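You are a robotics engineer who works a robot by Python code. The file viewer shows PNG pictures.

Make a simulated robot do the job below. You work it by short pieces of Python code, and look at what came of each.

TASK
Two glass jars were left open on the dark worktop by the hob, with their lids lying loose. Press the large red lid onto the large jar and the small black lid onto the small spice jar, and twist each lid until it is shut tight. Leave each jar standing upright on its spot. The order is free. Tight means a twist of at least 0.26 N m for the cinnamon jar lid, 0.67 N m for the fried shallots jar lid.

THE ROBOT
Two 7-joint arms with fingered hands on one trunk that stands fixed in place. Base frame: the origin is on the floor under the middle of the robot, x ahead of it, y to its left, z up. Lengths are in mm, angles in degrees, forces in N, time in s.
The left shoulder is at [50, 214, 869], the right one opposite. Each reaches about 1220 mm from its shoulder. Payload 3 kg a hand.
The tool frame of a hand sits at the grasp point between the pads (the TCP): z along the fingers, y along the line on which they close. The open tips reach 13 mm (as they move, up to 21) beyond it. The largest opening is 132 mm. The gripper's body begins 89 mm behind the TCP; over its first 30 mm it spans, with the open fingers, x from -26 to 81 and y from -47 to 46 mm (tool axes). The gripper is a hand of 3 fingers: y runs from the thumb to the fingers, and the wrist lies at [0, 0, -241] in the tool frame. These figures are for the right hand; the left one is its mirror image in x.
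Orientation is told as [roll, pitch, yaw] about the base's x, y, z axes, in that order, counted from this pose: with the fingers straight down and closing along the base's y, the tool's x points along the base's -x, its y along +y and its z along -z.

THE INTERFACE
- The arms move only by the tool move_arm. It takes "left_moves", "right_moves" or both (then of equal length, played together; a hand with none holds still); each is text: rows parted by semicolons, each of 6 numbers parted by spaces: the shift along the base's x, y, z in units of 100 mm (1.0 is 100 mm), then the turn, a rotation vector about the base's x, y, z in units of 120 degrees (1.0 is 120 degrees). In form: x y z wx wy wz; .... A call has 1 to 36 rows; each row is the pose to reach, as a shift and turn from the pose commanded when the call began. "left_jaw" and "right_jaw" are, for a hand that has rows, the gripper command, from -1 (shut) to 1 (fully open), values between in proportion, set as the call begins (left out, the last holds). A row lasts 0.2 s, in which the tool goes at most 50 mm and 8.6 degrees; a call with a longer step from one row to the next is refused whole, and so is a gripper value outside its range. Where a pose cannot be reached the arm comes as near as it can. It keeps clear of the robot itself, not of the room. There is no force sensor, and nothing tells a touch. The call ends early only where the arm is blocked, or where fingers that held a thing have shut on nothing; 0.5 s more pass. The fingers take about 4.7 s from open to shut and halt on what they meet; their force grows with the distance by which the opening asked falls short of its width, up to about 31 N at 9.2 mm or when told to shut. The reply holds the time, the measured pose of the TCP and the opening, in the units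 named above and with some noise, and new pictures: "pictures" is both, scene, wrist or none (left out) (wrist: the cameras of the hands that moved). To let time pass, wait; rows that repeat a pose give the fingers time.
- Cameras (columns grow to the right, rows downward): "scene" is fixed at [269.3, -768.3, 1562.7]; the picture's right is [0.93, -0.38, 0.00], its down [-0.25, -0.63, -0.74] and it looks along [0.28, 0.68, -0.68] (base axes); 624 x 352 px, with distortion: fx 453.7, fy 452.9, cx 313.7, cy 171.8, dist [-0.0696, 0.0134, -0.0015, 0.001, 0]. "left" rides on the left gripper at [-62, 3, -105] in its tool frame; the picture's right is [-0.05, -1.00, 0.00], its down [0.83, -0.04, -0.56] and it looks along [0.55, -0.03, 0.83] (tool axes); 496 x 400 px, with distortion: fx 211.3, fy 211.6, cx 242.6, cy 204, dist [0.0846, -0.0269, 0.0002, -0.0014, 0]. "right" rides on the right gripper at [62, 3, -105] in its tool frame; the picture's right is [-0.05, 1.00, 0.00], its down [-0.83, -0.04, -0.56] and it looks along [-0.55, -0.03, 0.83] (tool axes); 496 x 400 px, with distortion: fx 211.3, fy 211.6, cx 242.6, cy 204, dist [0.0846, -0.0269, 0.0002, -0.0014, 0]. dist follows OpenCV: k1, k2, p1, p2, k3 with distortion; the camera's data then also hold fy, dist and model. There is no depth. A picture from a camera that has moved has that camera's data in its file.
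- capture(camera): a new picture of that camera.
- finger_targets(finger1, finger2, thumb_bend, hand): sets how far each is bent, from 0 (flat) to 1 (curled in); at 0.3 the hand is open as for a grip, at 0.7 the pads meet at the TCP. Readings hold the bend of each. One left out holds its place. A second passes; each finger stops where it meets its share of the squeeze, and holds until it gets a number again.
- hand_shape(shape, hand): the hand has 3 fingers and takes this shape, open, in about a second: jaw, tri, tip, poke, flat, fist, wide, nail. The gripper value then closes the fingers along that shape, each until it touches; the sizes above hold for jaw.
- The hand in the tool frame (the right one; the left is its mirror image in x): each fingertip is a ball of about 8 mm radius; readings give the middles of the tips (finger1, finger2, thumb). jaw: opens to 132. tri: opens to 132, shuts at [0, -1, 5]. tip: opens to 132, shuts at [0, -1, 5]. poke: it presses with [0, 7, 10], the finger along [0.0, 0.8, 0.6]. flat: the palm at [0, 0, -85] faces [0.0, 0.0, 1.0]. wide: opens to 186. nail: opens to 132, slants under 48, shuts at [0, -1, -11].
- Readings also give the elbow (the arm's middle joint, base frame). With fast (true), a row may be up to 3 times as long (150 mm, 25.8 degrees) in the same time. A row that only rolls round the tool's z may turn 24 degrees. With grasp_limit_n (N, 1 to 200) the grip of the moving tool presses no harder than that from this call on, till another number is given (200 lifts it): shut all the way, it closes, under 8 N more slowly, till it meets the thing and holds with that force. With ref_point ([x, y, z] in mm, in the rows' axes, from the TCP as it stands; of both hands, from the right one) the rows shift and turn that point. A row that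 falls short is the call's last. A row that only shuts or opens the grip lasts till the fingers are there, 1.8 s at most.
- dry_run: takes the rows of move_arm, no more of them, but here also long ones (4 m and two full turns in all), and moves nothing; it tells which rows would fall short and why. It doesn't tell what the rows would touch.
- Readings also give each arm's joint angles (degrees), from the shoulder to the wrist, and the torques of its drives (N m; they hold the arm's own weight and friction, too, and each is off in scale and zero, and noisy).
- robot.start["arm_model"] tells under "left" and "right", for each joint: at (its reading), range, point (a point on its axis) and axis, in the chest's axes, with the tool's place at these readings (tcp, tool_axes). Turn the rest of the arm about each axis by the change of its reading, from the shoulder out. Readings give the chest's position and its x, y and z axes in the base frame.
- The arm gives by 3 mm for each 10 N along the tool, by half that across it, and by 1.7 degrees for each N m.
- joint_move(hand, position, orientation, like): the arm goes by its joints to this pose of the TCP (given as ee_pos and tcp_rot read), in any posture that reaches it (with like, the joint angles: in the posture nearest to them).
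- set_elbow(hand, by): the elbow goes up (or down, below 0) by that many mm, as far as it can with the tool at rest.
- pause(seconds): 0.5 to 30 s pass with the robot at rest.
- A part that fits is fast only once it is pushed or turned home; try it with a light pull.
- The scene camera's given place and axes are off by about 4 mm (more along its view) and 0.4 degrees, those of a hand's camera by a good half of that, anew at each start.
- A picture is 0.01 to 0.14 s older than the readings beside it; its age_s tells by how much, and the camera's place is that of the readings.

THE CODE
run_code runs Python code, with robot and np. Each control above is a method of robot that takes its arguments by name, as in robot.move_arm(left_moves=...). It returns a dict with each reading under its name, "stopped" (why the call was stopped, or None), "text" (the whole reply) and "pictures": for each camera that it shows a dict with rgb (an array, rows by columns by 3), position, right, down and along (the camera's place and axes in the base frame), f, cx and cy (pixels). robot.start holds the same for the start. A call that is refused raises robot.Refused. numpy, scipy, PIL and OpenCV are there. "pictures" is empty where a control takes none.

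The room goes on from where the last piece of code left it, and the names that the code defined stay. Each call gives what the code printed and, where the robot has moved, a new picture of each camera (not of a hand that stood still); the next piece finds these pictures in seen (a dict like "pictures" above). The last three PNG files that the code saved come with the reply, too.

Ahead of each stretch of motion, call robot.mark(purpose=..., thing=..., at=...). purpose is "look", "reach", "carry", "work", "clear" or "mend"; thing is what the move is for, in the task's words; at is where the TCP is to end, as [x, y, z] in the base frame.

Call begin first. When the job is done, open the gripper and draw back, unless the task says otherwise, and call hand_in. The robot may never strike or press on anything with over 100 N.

Request:
begin()

```text
The code runs in /workdir/runs/start0.
time_s: 0.0
left_ee_pos: [436.5, -23.8, 1199.5]
left_tcp_rot: [0.0, 0.0, -29.1]
left_finger_gap: 131.9
left_shape: jaw
left_bend: [0.3, 0.3, 0.3]
left_fingertips: [[-12.5, 73.9, 4.8], [11.7, 74.6, 5.3], [-0.5, -75.1, 4.3]]
left_joint angles: [-28.9, 3.3, -1.5, 16.2, 3.1, 35.1, 91.0]
left_joint torques: [0.24, -11.45, 0.41, -4.5, -0.1, -0.03, 0.06]
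left_elbow: [220.6, 102.7, 1490.4]
right_ee_pos: [351.1, -400.9, 1202.4]
right_tcp_rot: [0.0, 0.0, -29.2]
right_finger_gap: 132.1
right_shape: jaw
right_bend: [0.3, 0.3, 0.3]
right_fingertips: [[11.6, 73.6, 4.1], [-11.8, 74.5, 5.6], [0.2, -75.1, 4.1]]
right_joint angles: [28.7, -1.6, 1.8, 20.7, -3.6, 34.0, -89.9]
right_joint torques: [0.17, -6.35, -0.77, -6.27, 0.04, 0.09, -0.03]
right_elbow: [131.4, -280.3, 1506.5]
chest position: [0.8, -0.2, 953.3]
chest axes: [[1.0, 0.0, 0.0], [0.0, 1.0, 0.0], [0.0, 0.0, 1.0]]
at 0 s; pictures: scene, right, left
```

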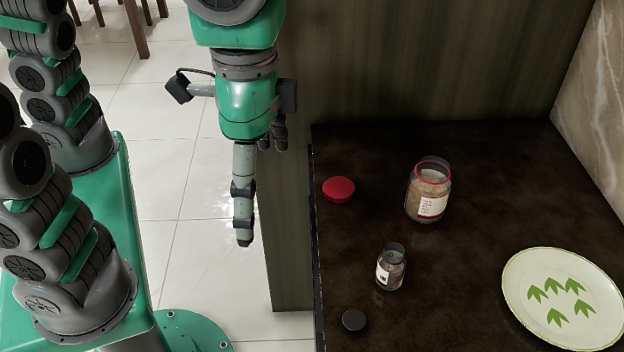

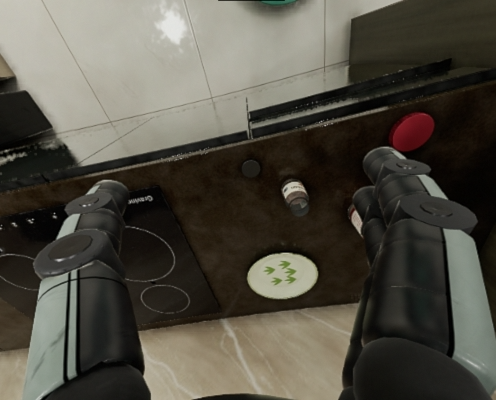

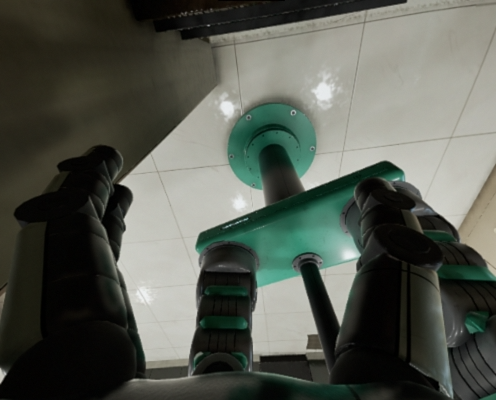

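```python
import cv2, json
from PIL import Image
s=robot.start
print(s.keys())
for k,v in s['pictures'].items():
    print(k,{a:b for a,b in v.items() if a!='rgb'})
print(s['arm_model'])
print(s['text'])
def big(p,name,box=None,sc=3,gam=0.7):
    im=p['rgb'] if isinstance(p,dict) else p
    if box: im=im[box[1]:box[3],box[0]:box[2]]
    im=(255*(im/255.)**gam).astype(np.uint8)
    im=cv2.resize(im,None,fx=sc,fy=sc,interpolation=cv2.INTER_CUBIC)
    Image.fromarray(im).save(name)
big(s['pictures']['scene'],'a.png',(300,130,500,352),5)
big(s['pictures']['right'],'b.png',None,3)
big(s['pictures']['scene'],'c.png',None,2.5)
```

```text
dict_keys(['stopped', 'text', 'time_s', 'left_ee_pos', 'left_tcp_rot', 'left_finger_gap', 'left_shape', 'left_bend', 'left_fingertips', 'left_joint angles', 'left_joint torques', 'left_elbow', 'right_ee_pos', 'right_tcp_rot', 'right_finger_gap', 'right_shape', 'right_bend', 'right_fingertips', 'right_joint angles', 'right_joint torques', 'right_elbow', 'chest position', 'chest axes', 'pictures', 'arm_model'])
scene {'position': array([ 269.3, -768.3, 1562.7]), 'right': array([ 0.9266, -0.3761,  0.    ]), 'down': array([-0.2545, -0.627 , -0.7363]), 'along': array([ 0.2769,  0.6822, -0.6767]), 'f': 453.7, 'cx': 313.7, 'cy': 171.8, 'fy': 452.9, 'dist': array([-0.0696,  0.0134, -0.0015,  0.001 ,  0.    ]), 'model': 'radial', 'age_s': 0.132}
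right {'position': array([ 300.6, -368. , 1307.1]), 'right': array([5.332e-01, 8.460e-01, 3.000e-04]), 'down': array([ 0.7034, -0.4434,  0.5556]), 'along': array([ 0.4702, -0.296 , -0.8315]), 'f': 211.3, 'cx': 242.6, 'cy': 204.0, 'fy': 211.6, 'dist': array([ 0.0846, -0.0269,  0.0002, -0.0014,  0.    ]), 'model': 'radial', 'age_s': 0.128}
left {'position': array([ 491.1,  -51.5, 1303.8]), 'right': array([-0.4422, -0.8969, -0.0009]), 'down': array([-0.7463,  0.3672,  0.5552]), 'along': array([-0.4976,  0.2461, -0.8318]), 'f': 211.3, 'cx': 242.6, 'cy': 204.0, 'fy': 211.6, 'dist': array([ 0.0846, -0.0269,  0.0002, -0.0014,  0.    ]), 'model': 'radial', 'age_s': 0.109}
{'left': {'at': [-28.93, 3.33, -1.51, 16.21, 3.09, 35.06, 91.04], 'range': [[-141.0, 141.0], [-24.0, 37.0], [-36.0, 36.0], [-17.0, 37.0], [-164.0, 164.0], [-39.0, 39.0], [-172.0, 172.0]], 'point': [[50.0, 213.7, -85.0], [61.5, 207.4, 150.9], [83.5, 192.9, 300.1], [218.8, 102.4, 537.7], [282.0, 65.5, 557.5], [435.7, -24.2, 486.8], [435.7, -24.1, 426.8]], 'axis': [[0.0, 0.0, 1.0], [1.4511, 2.6257, 0.0], [-1.724, 0.9528, 0.3465], [1.9641, 3.4784, 0.2075], [-0.8337, 0.4864, -0.2614], [1.5117, 2.5913, -0.0002], [0.0003, -0.0001, 1.0]], 'slides': [False, False, False, False, False, False, False], 'tcp': [435.6, -24.1, 245.5], 'tool_axes': [[-0.8728, 0.4881, 0.0003], [0.4881, 0.8728, -0.0001], [-0.0003, 0.0001, -1.0]]}, 'right': {'at': [28.66, -1.62, 1.77, 20.72, -3.6, 33.99, -89.89], 'range': [[-141.0, 141.0], [-24.0, 37.0], [-36.0, 36.0], [-17.0, 37.0], [-164.0, 164.0], [-39.0, 39.0], [-172.0, 172.0]], 'point': [[50.0, -213.8, -85.0], [44.4, -210.7, 151.4], [32.0, -206.6, 302.3], [133.1, -278.6, 552.0], [197.8, -314.7, 567.7], [352.1, -400.6, 490.0], [352.1, -400.6, 430.0]], 'axis': [[0.0, 0.0, -1.0], [1.4388, 2.6325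, 0.0], [1.7487, -0.9558, 0.1693], [1.8964, 3.5133, 0.246], [0.8547, -0.4759, 0.2072], [1.4593, 2.6211, 0.0], [-0.0001, 0.0, -1.0]], 'slides': [False, False, False, False, False, False, False], 'tcp': [352.1, -400.6, 248.6], 'tool_axes': [[-0.8727, 0.4882, 0.0001], [0.4882, 0.8727, 0.0], [-0.0001, 0.0, -1.0]]}}
time_s: 0.0
left_ee_pos: [436.5, -23.8, 1199.5]
left_tcp_rot: [0.0, 0.0, -29.1]
left_finger_gap: 131.9
left_shape: jaw
left_bend: [0.3, 0.3, 0.3]
left_fingertips: [[-12.5, 73.9, 4.8], [11.7, 74.6, 5.3], [-0.5, -75.1, 4.3]]
left_joint angles: [-28.9, 3.3, -1.5, 16.2, 3.1, 35.1, 91.0]
left_joint torques: [0.24, -11.45, 0.41, -4.5, -0.1, -0.03, 0.06]
left_elbow: [220.6, 102.7, 1490.4]
right_ee_pos: [351.1, -400.9, 1202.4]
right_tcp_rot: [0.0, 0.0, -29.2]
right_finger_gap: 132.1
right_shape: jaw
right_bend: [0.3, 0.3, 0.3]
right_fingertips: [[11.6, 73.6, 4.1], [-11.8, 74.5, 5.6], [0.2, -75.1, 4.1]]
right_joint angles: [28.7, -1.6, 1.8, 20.7, -3.6, 34.0, -89.9]
right_joint torques: [0.17, -6.35, -0.77, -6.27, 0.04, 0.09, -0.03]
right_elbow: [131.4, -280.3, 1506.5]
chest position: [0.8, -0.2, 953.3]
chest axes: [[1.0, 0.0, 0.0], [0.0, 1.0, 0.0], [0.0, 0.0, 1.0]]
at 0 s; pictures: a.png, b.png, c.png
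```

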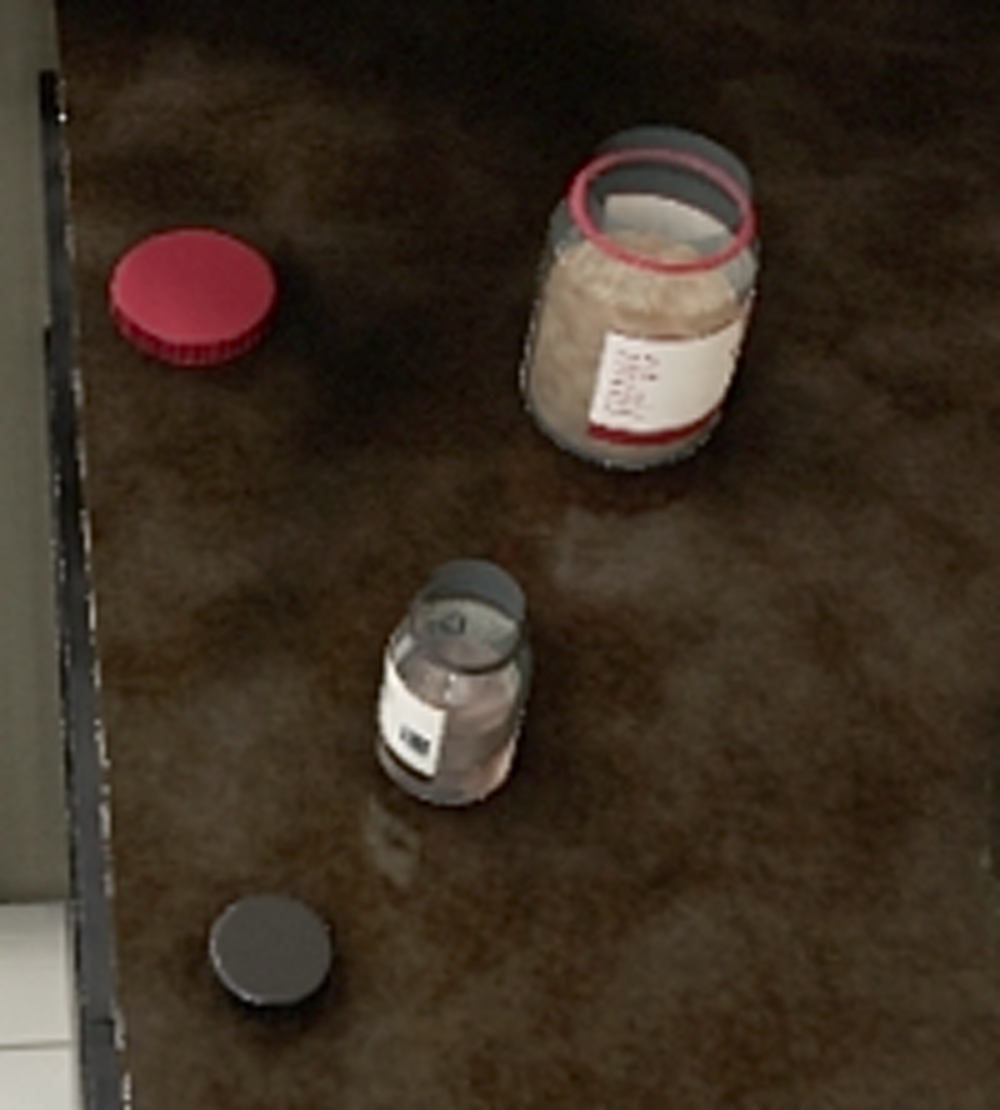

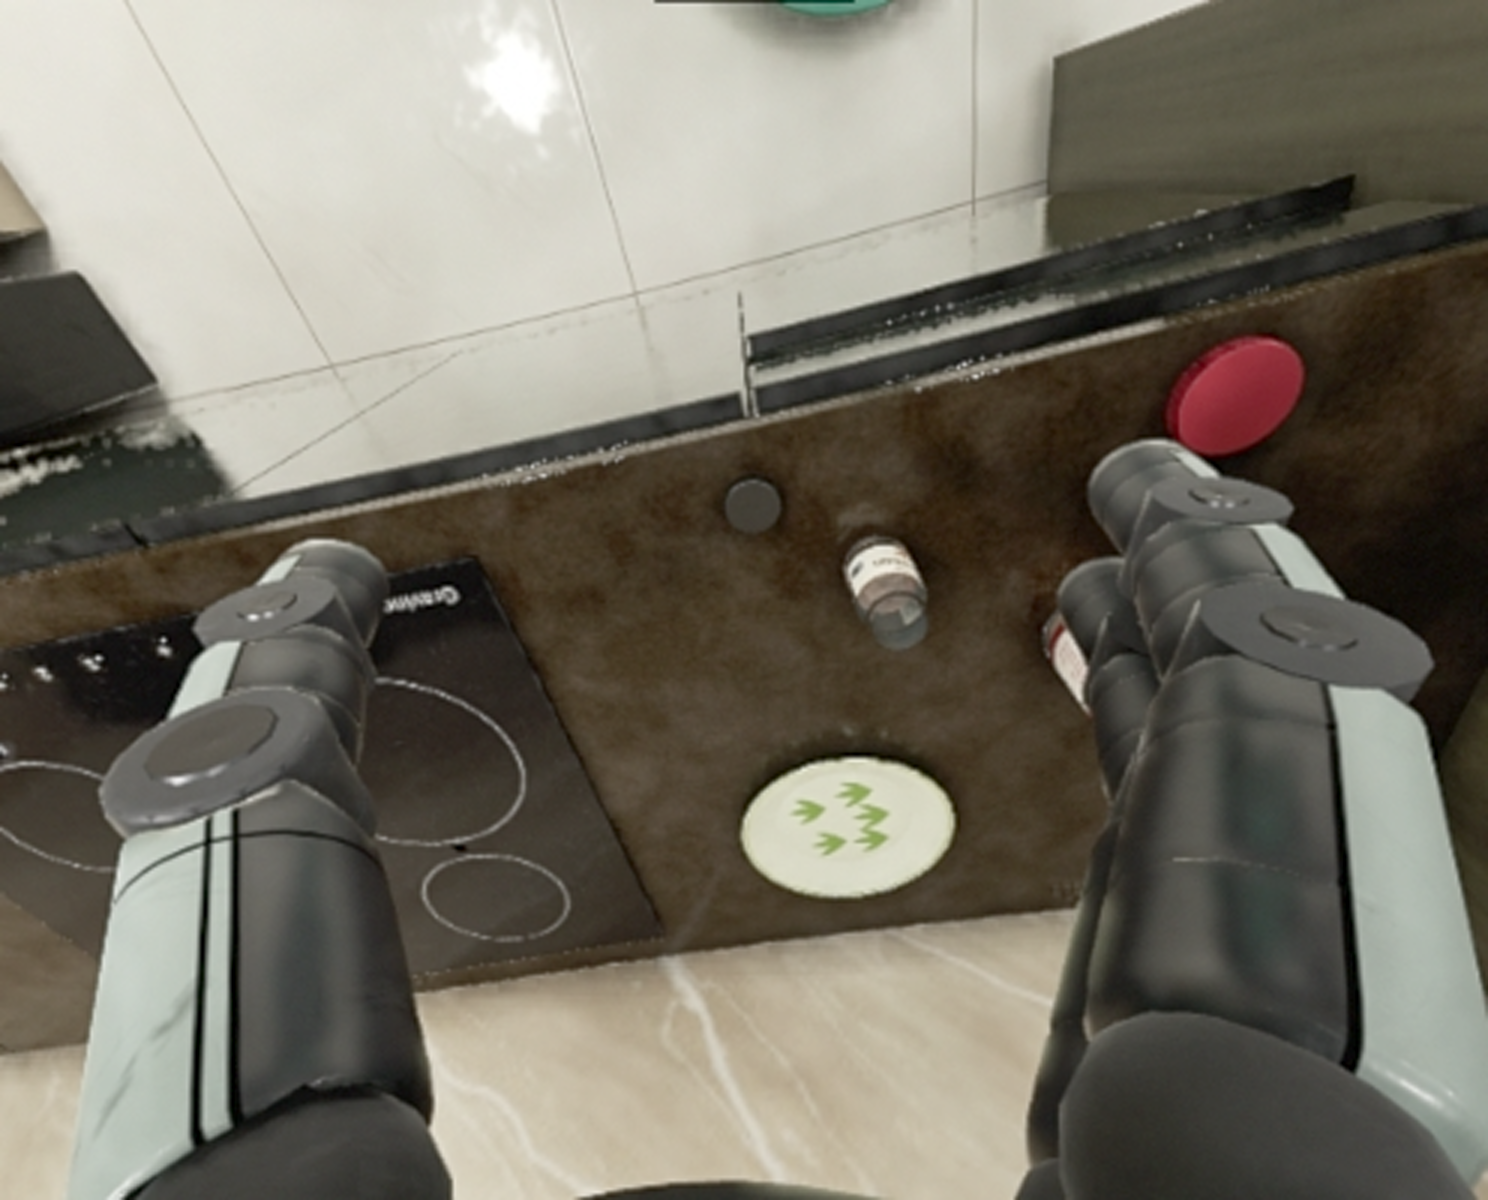

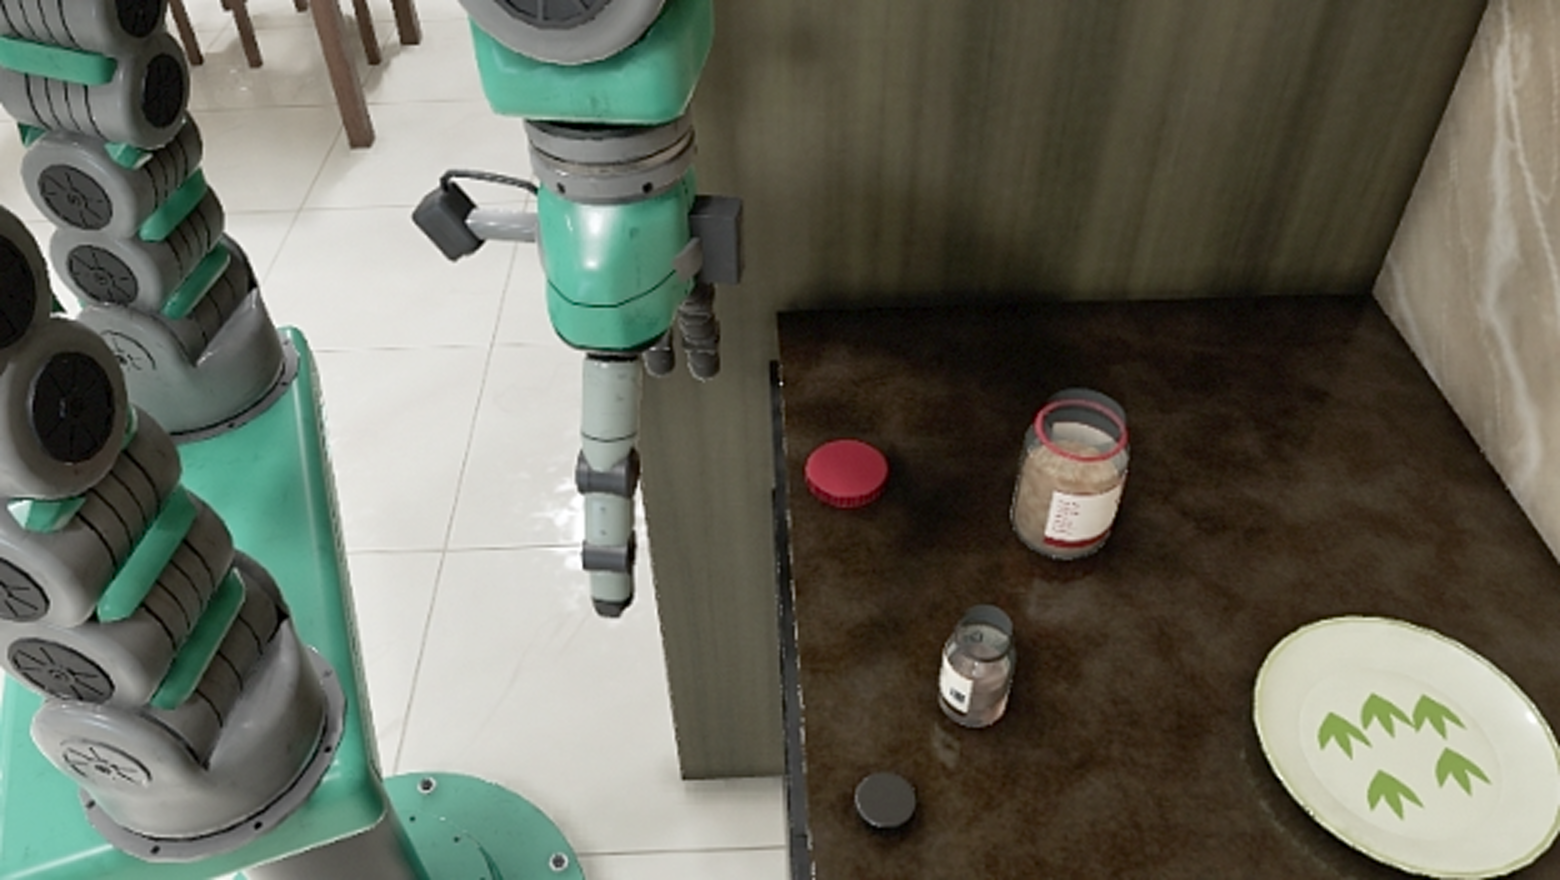

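```python
from scipy.spatial.transform import Rotation as Rot
from scipy.optimize import least_squares
def K(p): return np.array([[p['f'],0,p['cx']],[0,p['fy'],p['cy']],[0,0,1.]])
def ray(p,u,v):
    x=cv2.undistortPointsIter(np.array([[[u,v]]],float),K(p),p['dist'],None,None,(3,100,1e-9))[0,0]
    d=p['right']*x[0]+p['down']*x[1]+p['along']
    return np.array(p['position'],float),d/np.linalg.norm(d)
def proj(p,P):
    P=np.atleast_2d(np.array(P,float))-p['position']
    c=np.stack([P@p['right'],P@p['down'],P@p['along']],1)
    return cv2.projectPoints(c,np.zeros(3),np.zeros(3),K(p),p['dist'])[0][:,0]
def onz(p,u,v,z):
    o,d=ray(p,u,v); return o+d*(z-o[2])/d[2]
def tri(*rs):
    A=np.zeros((3,3));b=np.zeros(3)
    for o,d in rs:
        M=np.eye(3)-np.outer(d,d);A+=M;b+=M@o
    x=np.linalg.solve(A,b)
    return x,[round(float(np.linalg.norm(np.cross(x-o,d))),1) for o,d in rs]
np.set_printoptions(precision=1,suppress=True)
S=s['pictures']['scene'];R0=s['pictures']['right'];L0=s['pictures']['left']
def avg(cam,n=8):
    ps=[robot.capture(camera=cam) for _ in range(n)]
    ps=[q['pictures'][cam] if 'pictures' in q else q for q in ps]
    p=dict(ps[-1]); p['rgb']=np.mean([q['rgb'].astype(float) for q in ps],0)
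    for k in ['position','right','down','along']: p[k]=np.mean([q[k] for q in ps],0)
    return p
S=avg('scene');R0=avg('right');L0=avg('left')
f=lambda x,y:(300+(x+.5)/5-.5,130+(y+.5)/5-.5)
g=lambda x,y:((x+.5)/3-.5,(y+.5)/3-.5)
print('red',tri(ray(S,*f(194,287)),ray(R0,*g(1240,397))))
print('black',tri(ray(S,*f(271,948)),ray(R0,*g(753,507))))
print('small top',tri(ray(S,*f(473,603)),ray(R0,*g(902,626))))
print('plate leaf',tri(ray(S,1395/2.5,792/2.5),ray(R0,*g(808,810))))
print('pillar',onz(S,682/2.5,778/2.5,0),onz(R0,*g(1055,58),0))
big(S,'a.png',(390,145,470,235),11)
big(S,'b.png',(330,230,420,345),9)
big(R0,'c.png',(230,140,330,230),10)
print(robot.capture(camera='scene')['text'])
```

```text
red (array([ 569.5, -161.6,  895.5]), [3.0, 3.0])
black (array([ 465.6, -450.9,  903.1]), [1.7, 1.7])
small top (array([ 559.3, -398.2,  972.6]), [1.6, 1.6])
plate leaf (array([ 780.5, -574.4,  890.6]), [3.7, 3.7])
pillar [465.3 132.3   0. ] [449.8 123.7   0. ]
taken
at 0 s; pictures: a.png, b.png, c.png
```

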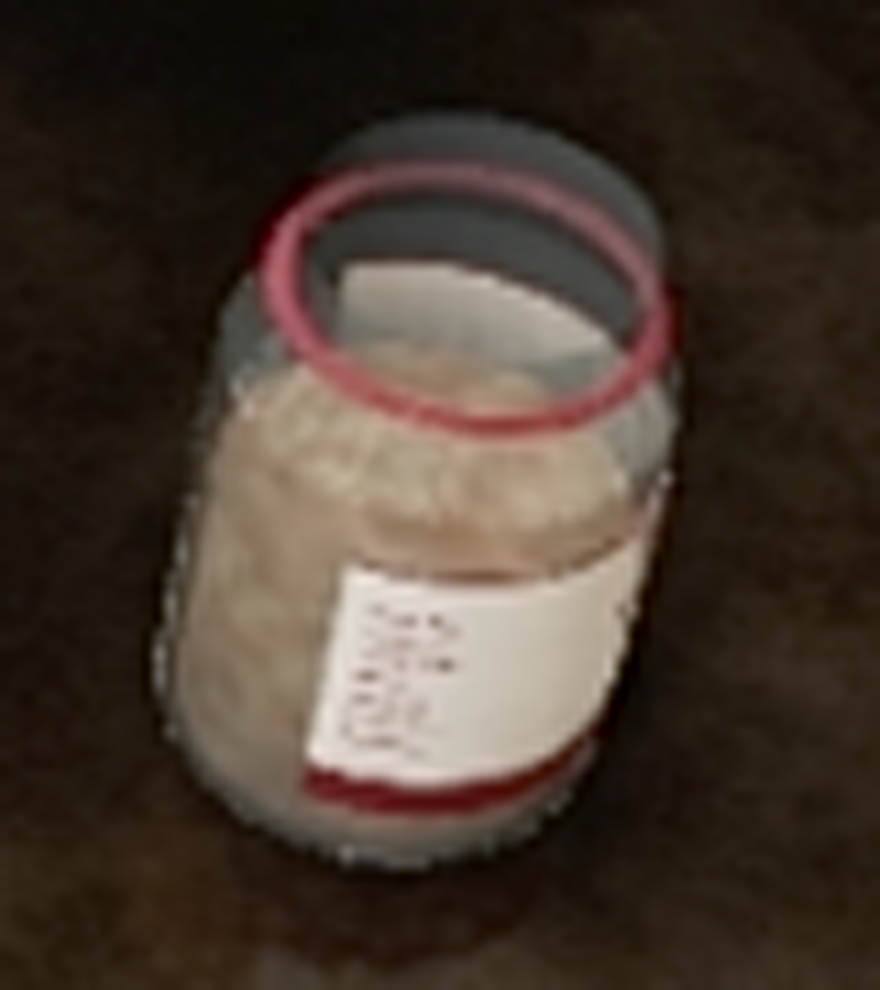

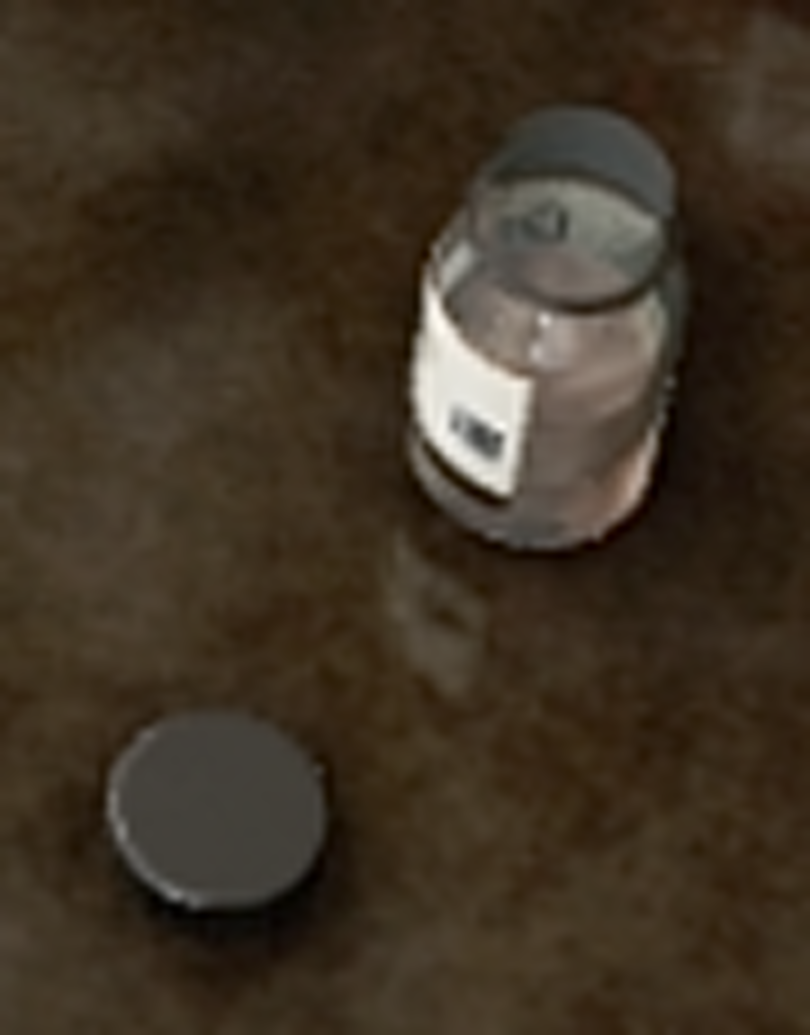

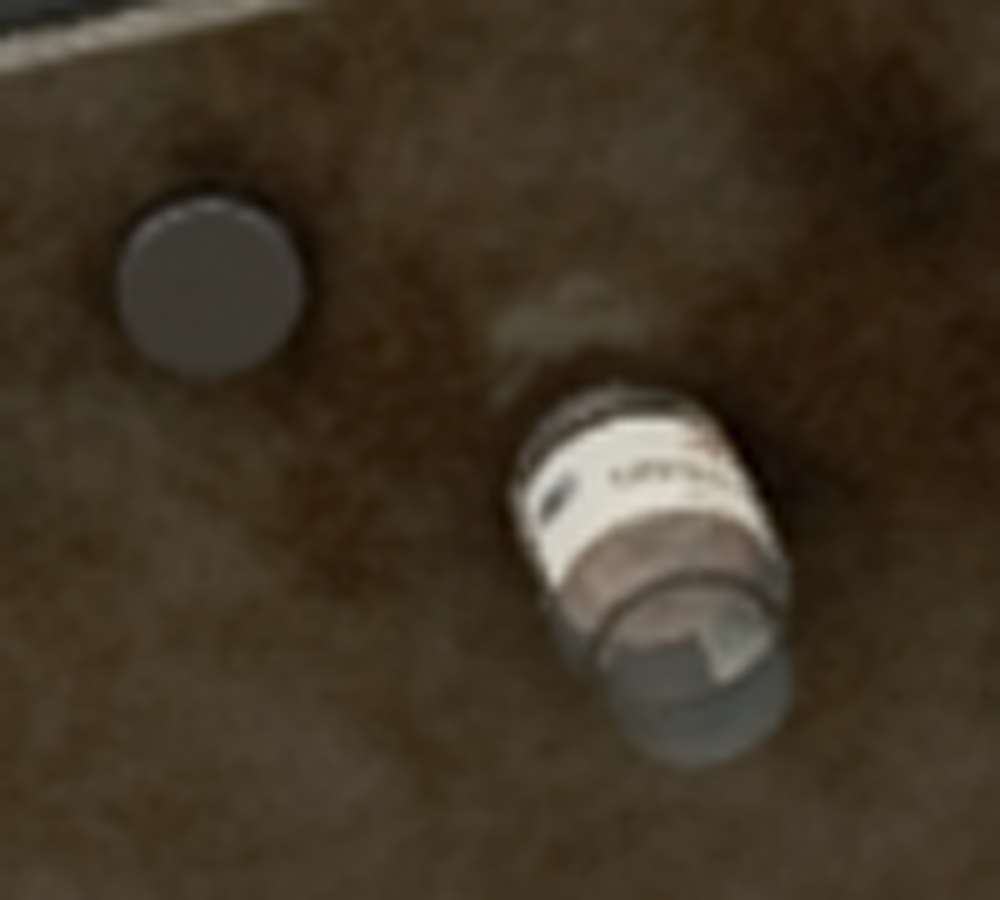

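```python
def mk(x0,y0,sc): return lambda x,y:(x0+(x+.5)/sc-.5,y0+(y+.5)/sc-.5)
fa=mk(390,145,11);fb=mk(330,230,9);fc=mk(230,140,10)
ZT=885
for nm,uv in dict(corner=(778,312),back=(1375,295),edge=(812,878),backedge=(1558,555)).items():
    print(nm,onz(S,uv[0]/2.5,uv[1]/2.5,ZT))
def circ(P):
    P=np.array(P)[:,:2];A=np.c_[2*P,np.ones(len(P))];x=np.linalg.lstsq(A,(P**2).sum(1),rcond=None)[0]
    r=np.sqrt(x[2]+x[0]**2+x[1]**2);return x[:2],round(2*r,1),round(float(np.std(np.linalg.norm(P-x[:2],axis=1))),2)
print('big base',circ([onz(S,*fa(*q),ZT+4) for q in [(155,680),(175,755),(250,825),(390,866),(500,845),(575,785)]]))
for z in [985,995,1005,1015]:
    print(z,'ring',circ([onz(S,*fa(*q),z) for q in [(250,265),(300,190),(430,158),(560,185),(660,270),(680,335),(620,410),(500,437),(370,405),(280,335)]]),
     'top',circ([onz(S,*fa(*q),z+12) for q in [(300,190),(350,135),(450,108),(560,128),(640,195),(668,265)]]))
print('small base',circ([onz(S,*fb(*q),ZT+3) for q in [(408,430),(425,490),(470,530),(540,551),(610,530),(650,480)]]))
for z in [955,965,975]:
    print(z,'ring',circ([onz(S,*fb(*q),z) for q in [(470,220),(500,275),(580,305),(650,285),(678,230)]]),'top',circ([onz(S,*fb(*q),z+10) for q in [(485,165),(520,120),(575,105),(640,128),(676,195)]]),circ([onz(R0,*fc(*q),z+10) for q in [(610,710),(640,752),(700,769),(760,745),(793,685)]]))
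print('black',circ([onz(S,*fb(*q),900) for q in [(108,805),(140,735),(215,708),(290,738),(327,815),(295,880),(215,908),(140,878)]]),circ([onz(R0,*fc(*q),900) for q in [(116,290),(210,196),(305,285),(208,379)]]))
print('red',circ([onz(S,*f(*q),900) for q in [(111,288),(135,245),(193,228),(255,248),(277,288),(250,328),(193,344),(135,328)]]))
```

```text
corner [606.   77.7 885. ]
back [1189.9 -124.7  885. ]
edge [ 407.1 -474.5  885. ]
backedge [1069.7 -460.8  885. ]
big base (array([ 708.4, -274.6]), np.float64(78.6), 0.35)
985 ring (array([ 713.5, -268.3]), np.float64(71.7), 0.47) top (array([ 716.4, -265.5]), np.float64(62.0), 0.64)
995 ring (array([ 705.8, -277. ]), np.float64(70.5), 0.47) top (array([ 708.5, -274.4]), np.float64(60.9), 0.63)
1005 ring (array([ 698.1, -285.6]), np.float64(69.2), 0.46) top (array([ 700.6, -283.2]), np.float64(59.8), 0.61)
1015 ring (array([ 690.4, -294.3]), np.float64(68.0), 0.45) top (array([ 692.7, -292.1]), np.float64(58.7), 0.6)
small base (array([ 562. , -395.8]), np.float64(47.5), 0.17)
955 ring (array([ 564.2, -392.5]), np.float64(38.3), 0.11) top (array([ 565.1, -391.3]), np.float64(34.8), 0.22) (array([ 564.6, -401.1]), np.float64(35.1), 0.33)
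965 ring (array([ 559.3, -398.7]), np.float64(37.7), 0.1) top (array([ 560.2, -397.6]), np.float64(34.2), 0.21) (array([ 556.9, -400.2]), np.float64(34.1), 0.32)
975 ring (array([ 554.5, -404.9]), np.float64(37.0), 0.1) top (array([ 555.2, -403.9]), np.float64(33.6), 0.21) (array([ 549.2, -399.2]), np.float64(33.1), 0.31)
black (array([ 468. , -448.7]), np.float64(39.2), 0.23) (array([ 464.8, -451.7]), np.float64(40.1), 0.41)
red (array([ 570.8, -161.6]), np.float64(69.2), 0.55)
at 0 s; pictures: none, as the robot has not moved
```

```python
B0=np.diag([-1.,1,-1])
def RM(rpy): return Rot.from_euler('xyz',rpy,degrees=True).as_matrix()@B0
def RPY(R): return Rot.from_matrix(R@B0).as_euler('xyz',degrees=True)
CH=np.array([0,0,953.6])
def fk(h,q):
    m=s['arm_model'][h];R=np.eye(3);t=np.zeros(3);pts=[]
    for i in range(7):
        p=np.array(m['point'][i]);pts.append(R@p+t+CH)
        Ri=Rot.from_rotvec(np.array(m['axis'][i])*np.radians(q[i]-m['at'][i])).as_matrix()
        t=t+R@(p-Ri@p);R=R@Ri
    return R@np.array(m['tcp'])+t+CH,R@np.array(m['tool_axes']).T,np.array(pts)
def ik(h,p,rpy,q0=None):
    m=s['arm_model'][h];q0=np.array(m['at'] if q0 is None else q0,float);rg=np.array(m['range']);Rt=RM(rpy)
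    def e(q):
        a,R,_=fk(h,q);return np.r_[a-p,300*Rot.from_matrix(R@Rt.T).as_rotvec(),0.02*(q-q0)*[1,3,4,4,1,3,1]]
    r=least_squares(e,np.clip(q0,rg[:,0]+.1,rg[:,1]-.1),bounds=(rg[:,0],rg[:,1]))
    return r.x,round(float(np.linalg.norm(r.fun[:6])),1),fk(h,r.x)[2][[3,5]]
for p,o in [([707,-275,940],[0,-78,-38]),([640,-222,955],[0,-78,-38]),([560,-398,920],[0,-78,-50]),([560,-398,920],[0,-70,-50]),([505,-332,940],[0,-78,-50]),([540,-230,970],[0,-78,-45]),([430,-40,1100],[0,-40,-35]),([550,-150,1050],[0,-55,-35])]:
    print('L',p,o,*ik('left',p,o))
for p,o in [([570,-161,907],[0,0,70]),([707,-275,1020],[0,0,70]),([466,-450,905],[0,0,45]),([560,-398,985],[0,0,55])]:
    print('R',p,o,*ik('right',p,o))
c=robot.capture(camera='right');print(c.keys())
print(np.std([robot.capture(camera='right')['pictures']['right']['position'] for _ in range(6)],0))
import inspect
print([a for a in dir(robot) if not a.startswith('_')])
big(L0,'a.png',None,2.5,0.55)
```

```text
L [707, -275, 940] [0, -78, -38] [-33.4  20.5  -2.8  14.1  -1.2  -5.2  93.8] 0.0 [[ 396.1  -46.7 1198. ]
 [ 521.  -129.8  990.2]]
L [640, -222, 955] [0, -78, -38] [-34.1  18.1  -2.3  20.3  -1.3 -11.2  93.7] 0.0 [[ 383.3  -39.6 1248.7]
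 [ 454.   -76.8 1005.2]]
L [560, -398, 920] [0, -78, -50] [-45.9  20.7  -3.5  15.4   3.8  -7.3  90.2] 0.0 [[ 326.5 -120.7 1193.1]
 [ 408.3 -217.2  970.2]]
L [560, -398, 920] [0, -70, -50] [-46.   19.6  -3.5  15.2   3.6  -3.3  90.5] 0.0 [[ 322.3 -116.9 1216.3]
 [ 414.2 -224.4 1002.6]]
L [505, -332, 940] [0, -78, -50] [-46.9  18.5  -3.5  21.5   2.9 -13.1  92.3] 0.0 [[ 311.8 -116.  1240.7]
 [ 353.3 -151.3  990.2]]
L [540, -230, 970] [0, -78, -45] [-40.1  16.9  -2.   24.8  -3.1 -15.9  94.2] 0.0 [[ 348.9  -64.3 1275.4]
 [ 373.1  -63.2 1020.2]]
L [430, -40, 1100] [0, -40, -35] [-33.    1.8   0.9  29.3   0.1   5.8  87. ] 0.0 [[ 196.8  125.9 1505. ]
 [ 303.    48.9 1284.9]]
L [550, -150, 1050] [0, -55, -35] [-35.4   9.1  -1.1  25.    0.9  -0.7  91.6] 0.0 [[ 293.5   25.3 1418.4]
 [ 388.1  -36.7 1188.5]]
R [570, -161, 907] [0, 0, 70] [  -7.7   12.2    1.5   18.3   -2.5   23.5 -153.2] 0.0 [[ 390.3 -182.4 1332.6]
 [ 570.  -161.  1148.4]]
R [707, -275, 1020] [0, 0, 70] [   4.5   16.7    0.4    2.8   -0.6   39.  -165.4] 13.4 [[ 433.8 -249.3 1244.8]
 [ 690.5 -273.5 1258.1]]
R [466, -450, 905] [0, 0, 45] [  23.8   10.8    5.2   21.3   -9.9   20.8 -159.8] 0.0 [[ 326.5 -385.4 1353.9]
 [ 466.  -450.  1146.4]]
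R [560, -398, 985] [0, 0, 55] [  16.5   10.6    2.5   15.9   -4.3   28.2 -163.7] 0.0 [[ 351.  -327.1 1360.5]
 [ 560.  -398.  1226.4]]
dict_keys(['stopped', 'text', 'taken', 'pictures'])
[0. 0. 0.]
['Refused', 'start']
at 0 s; pictures: a.png
```

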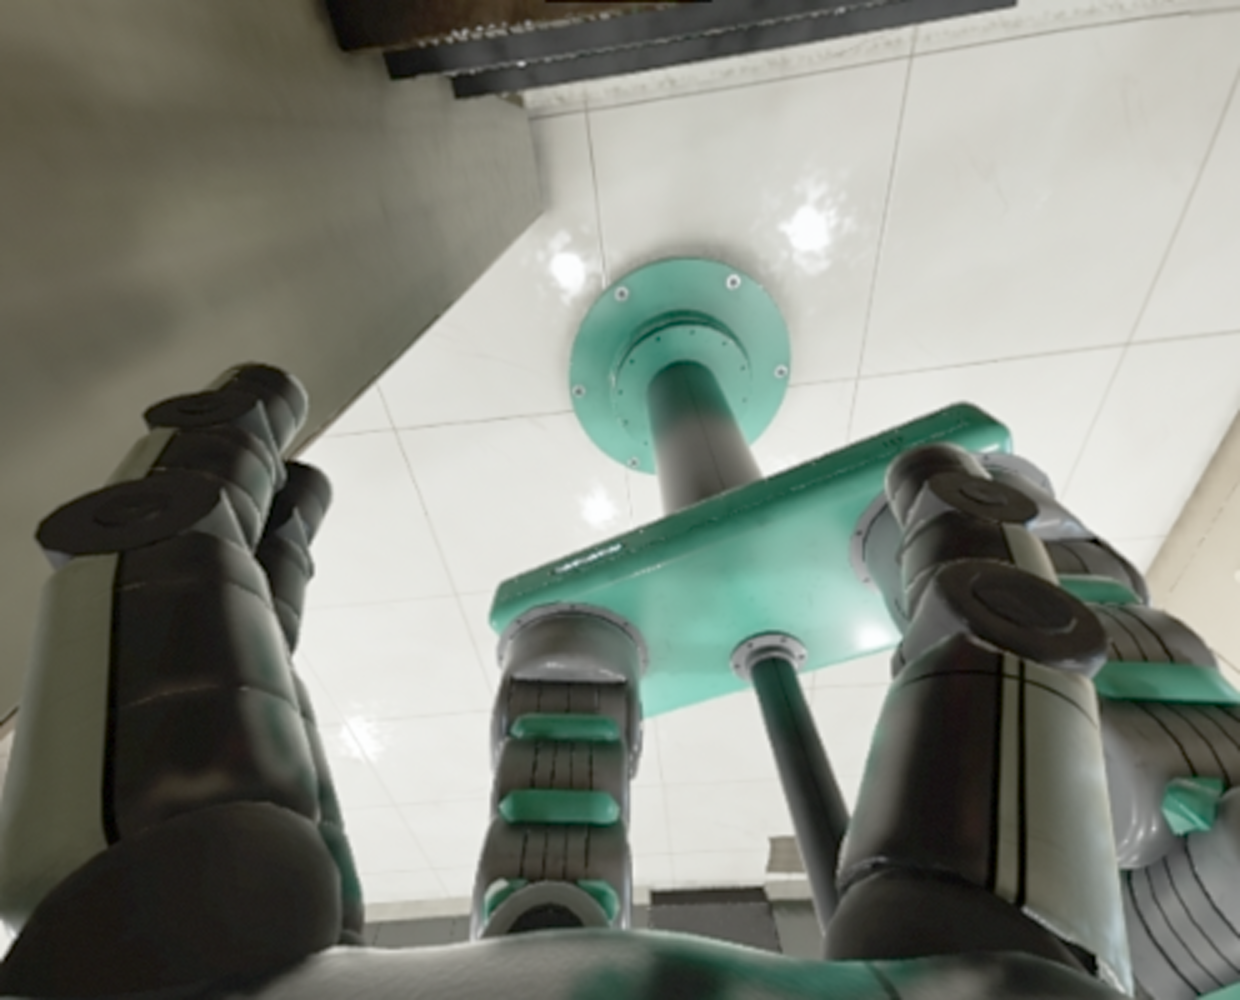

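```python
CMD={h:[np.array(s[h+'_ee_pos'],float),RM(s[h+'_tcp_rot'])] for h in ['left','right']}
def rowstr(h,poses):
    p0,R_=CMD[h]
    return '; '.join(' '.join('%.5f'%v for v in np.r_[(np.array(p)-p0)/100,np.degrees(Rot.from_matrix(R@R_.T).as_rotvec())/120]) for p,R in poses)
def dry(**kw):
    a={h+'_moves':rowstr(h,[(p,RM(o)) for p,o in v]) for h,v in kw.items()}
    try:
        r=robot.dry_run(**a);print(r['text']);return r
    except robot.Refused as e: print('refused',e)
for z in [1010,1020,1030,1045,1060]:
    print(z);r=dry(right=[([600,-300,1050],[0,0,40]),([707,-275,z],[0,0,70])])
print(r.keys())
```

```text
1010
every row is in reach
right fingertips at the last pose, as now bent (base frame): [[634.0, -261.0, 1005.0], [643.0, -238.0, 1005.0], [778.0, -300.0, 1006.0]]
1020
every row is in reach
right fingertips at the last pose, as now bent (base frame): [[634.0, -261.0, 1015.0], [643.0, -238.0, 1015.0], [778.0, -300.0, 1016.0]]
1030
every row is in reach
right fingertips at the last pose, as now bent (base frame): [[634.0, -261.0, 1025.0], [643.0, -238.0, 1025.0], [778.0, -300.0, 1026.0]]
1045
every row is in reach
right fingertips at the last pose, as now bent (base frame): [[634.0, -261.0, 1040.0], [643.0, -238.0, 1040.0], [778.0, -300.0, 1041.0]]
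1060
every row is in reach
right fingertips at the last pose, as now bent (base frame): [[634.0, -261.0, 1055.0], [643.0, -238.0, 1055.0], [778.0, -300.0, 1056.0]]
dict_keys(['stopped', 'text', 'every row is in reach', 'right fingertips at the last pose, as now bent (base frame)', 'pictures'])
at 0 s; pictures: scene
```

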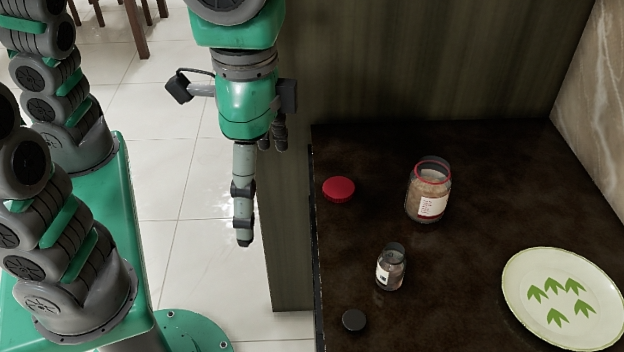

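```python
print('reach margin')
for x in [720,735,750,780]:
    print(x);dry(right=[([600,-300,1050],[0,0,40]),([x,-275,1030],[0,0,70])])
print('--- red lid with left at rest')
dry(right=[([500,-270,1080],[0,0,25]),([570,-161,970],[0,0,70]),([570,-161,907],[0,0,70])])
Ls=([436.5,-23.8,1199.5],[0,0,-29.1])
print('--- large')
Rr=[([570,-161,970],[0,0,70]),([620,-230,1040],[0,0,70]),([707,-275,1045],[0,0,70]),([707,-275,1045],[0,0,70]),([707,-275,1012],[0,0,70]),([707,-275,1012],[0,0,-40]),([707,-275,1012],[0,0,-150]),([707,-275,1012],[0,0,-255])]
Ll=[Ls,([470,-40,1150],[0,-20,-32]),([620,-207,965],[0,-78,-38]),([707,-275,935],[0,-78,-38])]+[([707,-275,935],[0,-78,-38])]*4
dry(right=Rr,left=Ll)
print('--- small')
Rr=[([466,-450,950],[0,0,45]),([466,-450,905],[0,0,45]),([560,-398,1010],[0,0,50]),([560,-398,1010],[0,0,50]),([560,-398,980],[0,0,50]),([560,-398,980],[0,0,-50]),([560,-398,980],[0,0,-150]),([560,-398,980],[0,0,-265])]
Ll=[([620,-207,965],[0,-78,-38]),([540,-230,965],[0,-78,-45]),([505,-332,935],[0,-78,-50])]+[([560,-398,920],[0,-78,-50])]*5
dry(right=Rr,left=Ll)
```

```text
reach margin
720
every row is in reach
right fingertips at the last pose, as now bent (base frame): [[647.0, -261.0, 1025.0], [656.0, -238.0, 1025.0], [791.0, -300.0, 1026.0]]
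735
every row is in reach
right fingertips at the last pose, as now bent (base frame): [[662.0, -261.0, 1025.0], [671.0, -238.0, 1025.0], [806.0, -300.0, 1026.0]]
750
every row is in reach
right fingertips at the last pose, as now bent (base frame): [[677.0, -261.0, 1025.0], [686.0, -238.0, 1025.0], [821.0, -300.0, 1026.0]]
780
every row is in reach
right fingertips at the last pose, as now bent (base frame): [[707.0, -261.0, 1025.0], [716.0, -238.0, 1025.0], [851.0, -300.0, 1026.0]]
--- red lid with left at rest
every row is in reach
right fingertips at the last pose, as now bent (base frame): [[497.0, -147.0, 902.0], [506.0, -124.0, 902.0], [641.0, -186.0, 903.0]]
--- large
right hand would fall short: row 8 (row 8: joint 6, 7 at its end (1 is at the shoulder); short by 2.0 mm and 10.0 degrees; another posture of the arm reaches the last pose)
left fingertips at the last pose, as now bent (base frame): [[758.0, -222.0, 946.0], [754.0, -218.0, 922.0], [663.0, -337.0, 934.0]]
right fingertips at the last pose, as now bent (base frame): [[640.0, -305.0, 1007.0], [633.0, -282.0, 1007.0], [780.0, -255.0, 1008.0]]
--- small
left hand would fall short: row 2, 3 (row 2: joint 4 at its end (1 is at the shoulder); short by 39.0 mm and 3.0 degrees; another posture of the arm reaches the last pose)
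right hand would fall short: row 8 (row 8: joint 3, 7 at its end (1 is at the shoulder); short by 0.0 mm and 10.0 degrees; another posture of the arm reaches the last pose)
left fingertips at the last pose, as now bent (base frame): [[621.0, -356.0, 931.0], [617.0, -353.0, 907.0], [504.0, -450.0, 919.0]]
right fingertips at the last pose, as now bent (base frame): [[488.0, -416.0, 975.0], [486.0, -392.0, 975.0], [636.0, -391.0, 976.0]]
at 0 s; pictures: scene
```

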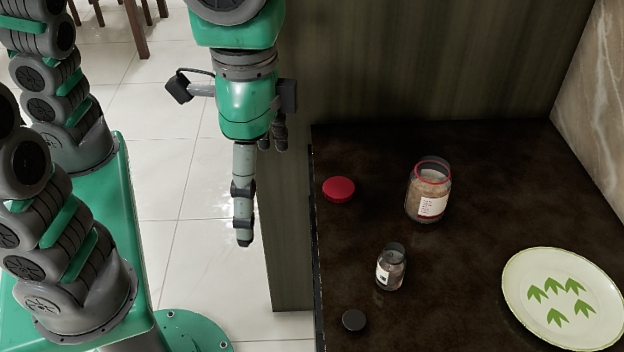

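```python
def dry(**kw):
    a={h+'_moves':rowstr(h,[(p,RM(o) if len(np.shape(o))==1 else o) for p,o in v]) for h,v in kw.items()}
    try:
        r=robot.dry_run(**a);print(' | '.join(l for l in r['text'].split('\n') if 'fingertips' not in l));return r
    except robot.Refused as e: print('refused',e)
dry(right=[([436,-100,1200],[0,0,-29])])
for y in [-140,-120,-100]:
    dry(right=[([500,-270,1080],[0,0,25]),([570,y,970],[0,0,70]),([570,y,907],[0,0,70])])
for yw in [75,80,85,90]:
    print(yw);dry(right=[([500,-270,1080],[0,0,25]),([570,-161,970],[0,0,yw]),([570,-161,907],[0,0,yw]),([600,-200,1040],[0,0,yw]),([707,-275,1040],[0,0,yw]),([707,-275,1012],[0,0,yw])])
```

```text
right hand would fall short: row 1 (row 1: the arm would meet the other arm; short by 22.0 mm and 0.0 degrees; no clear posture reaches the last pose from here; it does with the tool turned by [7.0, 13.0, 0.0] degrees about the base axes)
every row is in reach
every row is in reach
every row is in reach
75
every row is in reach
80
right hand would fall short: row 5, 6 (row 5: joint 7 at its end (1 is at the shoulder); short by 28.0 mm and 0.0 degrees; another posture of the arm reaches the last pose)
85
right hand would fall short: row 5, 6 (row 5: joint 7 at its end (1 is at the shoulder); short by 60.0 mm and 0.0 degrees; another posture of the arm reaches the last pose)
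90
right hand would fall short: row 5, 6 (row 5: joint 7 at its end (1 is at the shoulder); short by 87.0 mm and 0.0 degrees; another posture of the arm reaches the last pose)
at 0 s; pictures: scene
```

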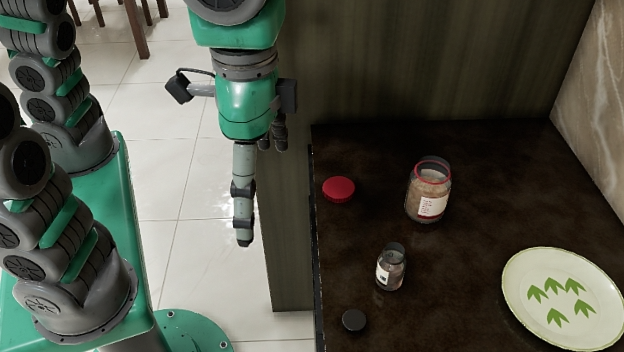

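```python
from scipy.spatial.transform import Slerp, RotationSpline
from scipy.interpolate import PchipInterpolator
def dense(h,wps,N=400):
    P=np.array([CMD[h][0]]+[np.array(w[0],float) for w in wps]);Rs=Rot.from_matrix([CMD[h][1]]+[RM(w[1]) if len(np.shape(w[1]))==1 else w[1] for w in wps])
    d=np.maximum(np.linalg.norm(np.diff(P,axis=0),axis=1)/35,np.degrees((Rs[1:]*Rs[:-1].inv()).magnitude())/7)+1e-3
    t=np.r_[0,np.cumsum(d)]/d.sum()
    return PchipInterpolator(t,P),Slerp(t,Rs)
def plan(h,wps,n):
    fp,fr=dense(h,wps);u=np.arange(1,n+1)/n;u=0.5*u+0.5*(3*u*u-2*u**3);u=np.clip(u,0,1-1e-9)
    return list(zip(fp(u),fr(u).as_matrix()))
def okrows(h,ps,v,w):
    p,R=CMD[h]
    for a,b in ps:
        if np.linalg.norm(a-p)>v or np.degrees(Rot.from_matrix(b@R.T).magnitude())>w: return False
        p,R=a,b
    return True
def show(r,hs):
    print('t',r['time_s'],'stopped',r['stopped'])
    for h in hs:
        print(h,r[h+'_ee_pos'],r[h+'_tcp_rot'],'gap',r[h+'_finger_gap'],'bend',r[h+'_bend'],'\n  tips',r[h+'_fingertips'],'\n  q',r[h+'_joint angles'],'tau',r[h+'_joint torques'])
LAST=s
def send(P,lj=None,rj=None,quiet=False,**kw):
    global LAST
    a={h+'_moves':rowstr(h,ps) for h,ps in P.items()}
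    if lj is not None:a['left_jaw']=float(np.clip(lj/66-1,-1,1))
    if rj is not None:a['right_jaw']=float(np.clip(rj/66-1,-1,1))
    r=robot.move_arm(**a,**kw);LAST=r
    for h,ps in P.items(): CMD[h]=[np.array(ps[-1][0],float),ps[-1][1]]
    if r['stopped'] or 'short' in r['text']: print('!!!!',r['text'])
    if not quiet: show(r,P.keys())
    return r
def go(left=None,right=None,v=40,w=8.3,n=1,test=False,**kw):
    W={h:x for h,x in dict(left=left,right=right).items() if x}
    while True:
        P={h:plan(h,x,n) for h,x in W.items()}
        if all(okrows(h,ps,v,w) for h,ps in P.items()):break
        n+=1
    assert n<=36,n
    if test: print('rows',n);return dry(**P)
    return send(P,**kw)
robot.mark(purpose='reach',thing='large red lid',at=[570,-161,907])
r=go(right=[([510,-255,1085],[0,0,15])],rj=98)
R1=avg('right');S1=avg('scene')
big(R1,'a.png',None,3)
```

```text
t 2.3 stopped None
right [512.3, -254.9, 1082.5] [-0.1, 0.2, 14.9] gap 94.6 bend [0.41, 0.41, 0.42] 
  tips [[12.0, 57.3, 5.0], [-12.3, 57.8, 5.5], [-0.2, -58.1, 3.5]] 
  q [4.7, 3.3, 0.3, 22.0, -0.8, 27.4, -109.6] tau [0.55, -10.08, 0.5, -6.01, 0.07, 0.24, -0.05]
at 2 s; pictures: scene, right, a.png
```

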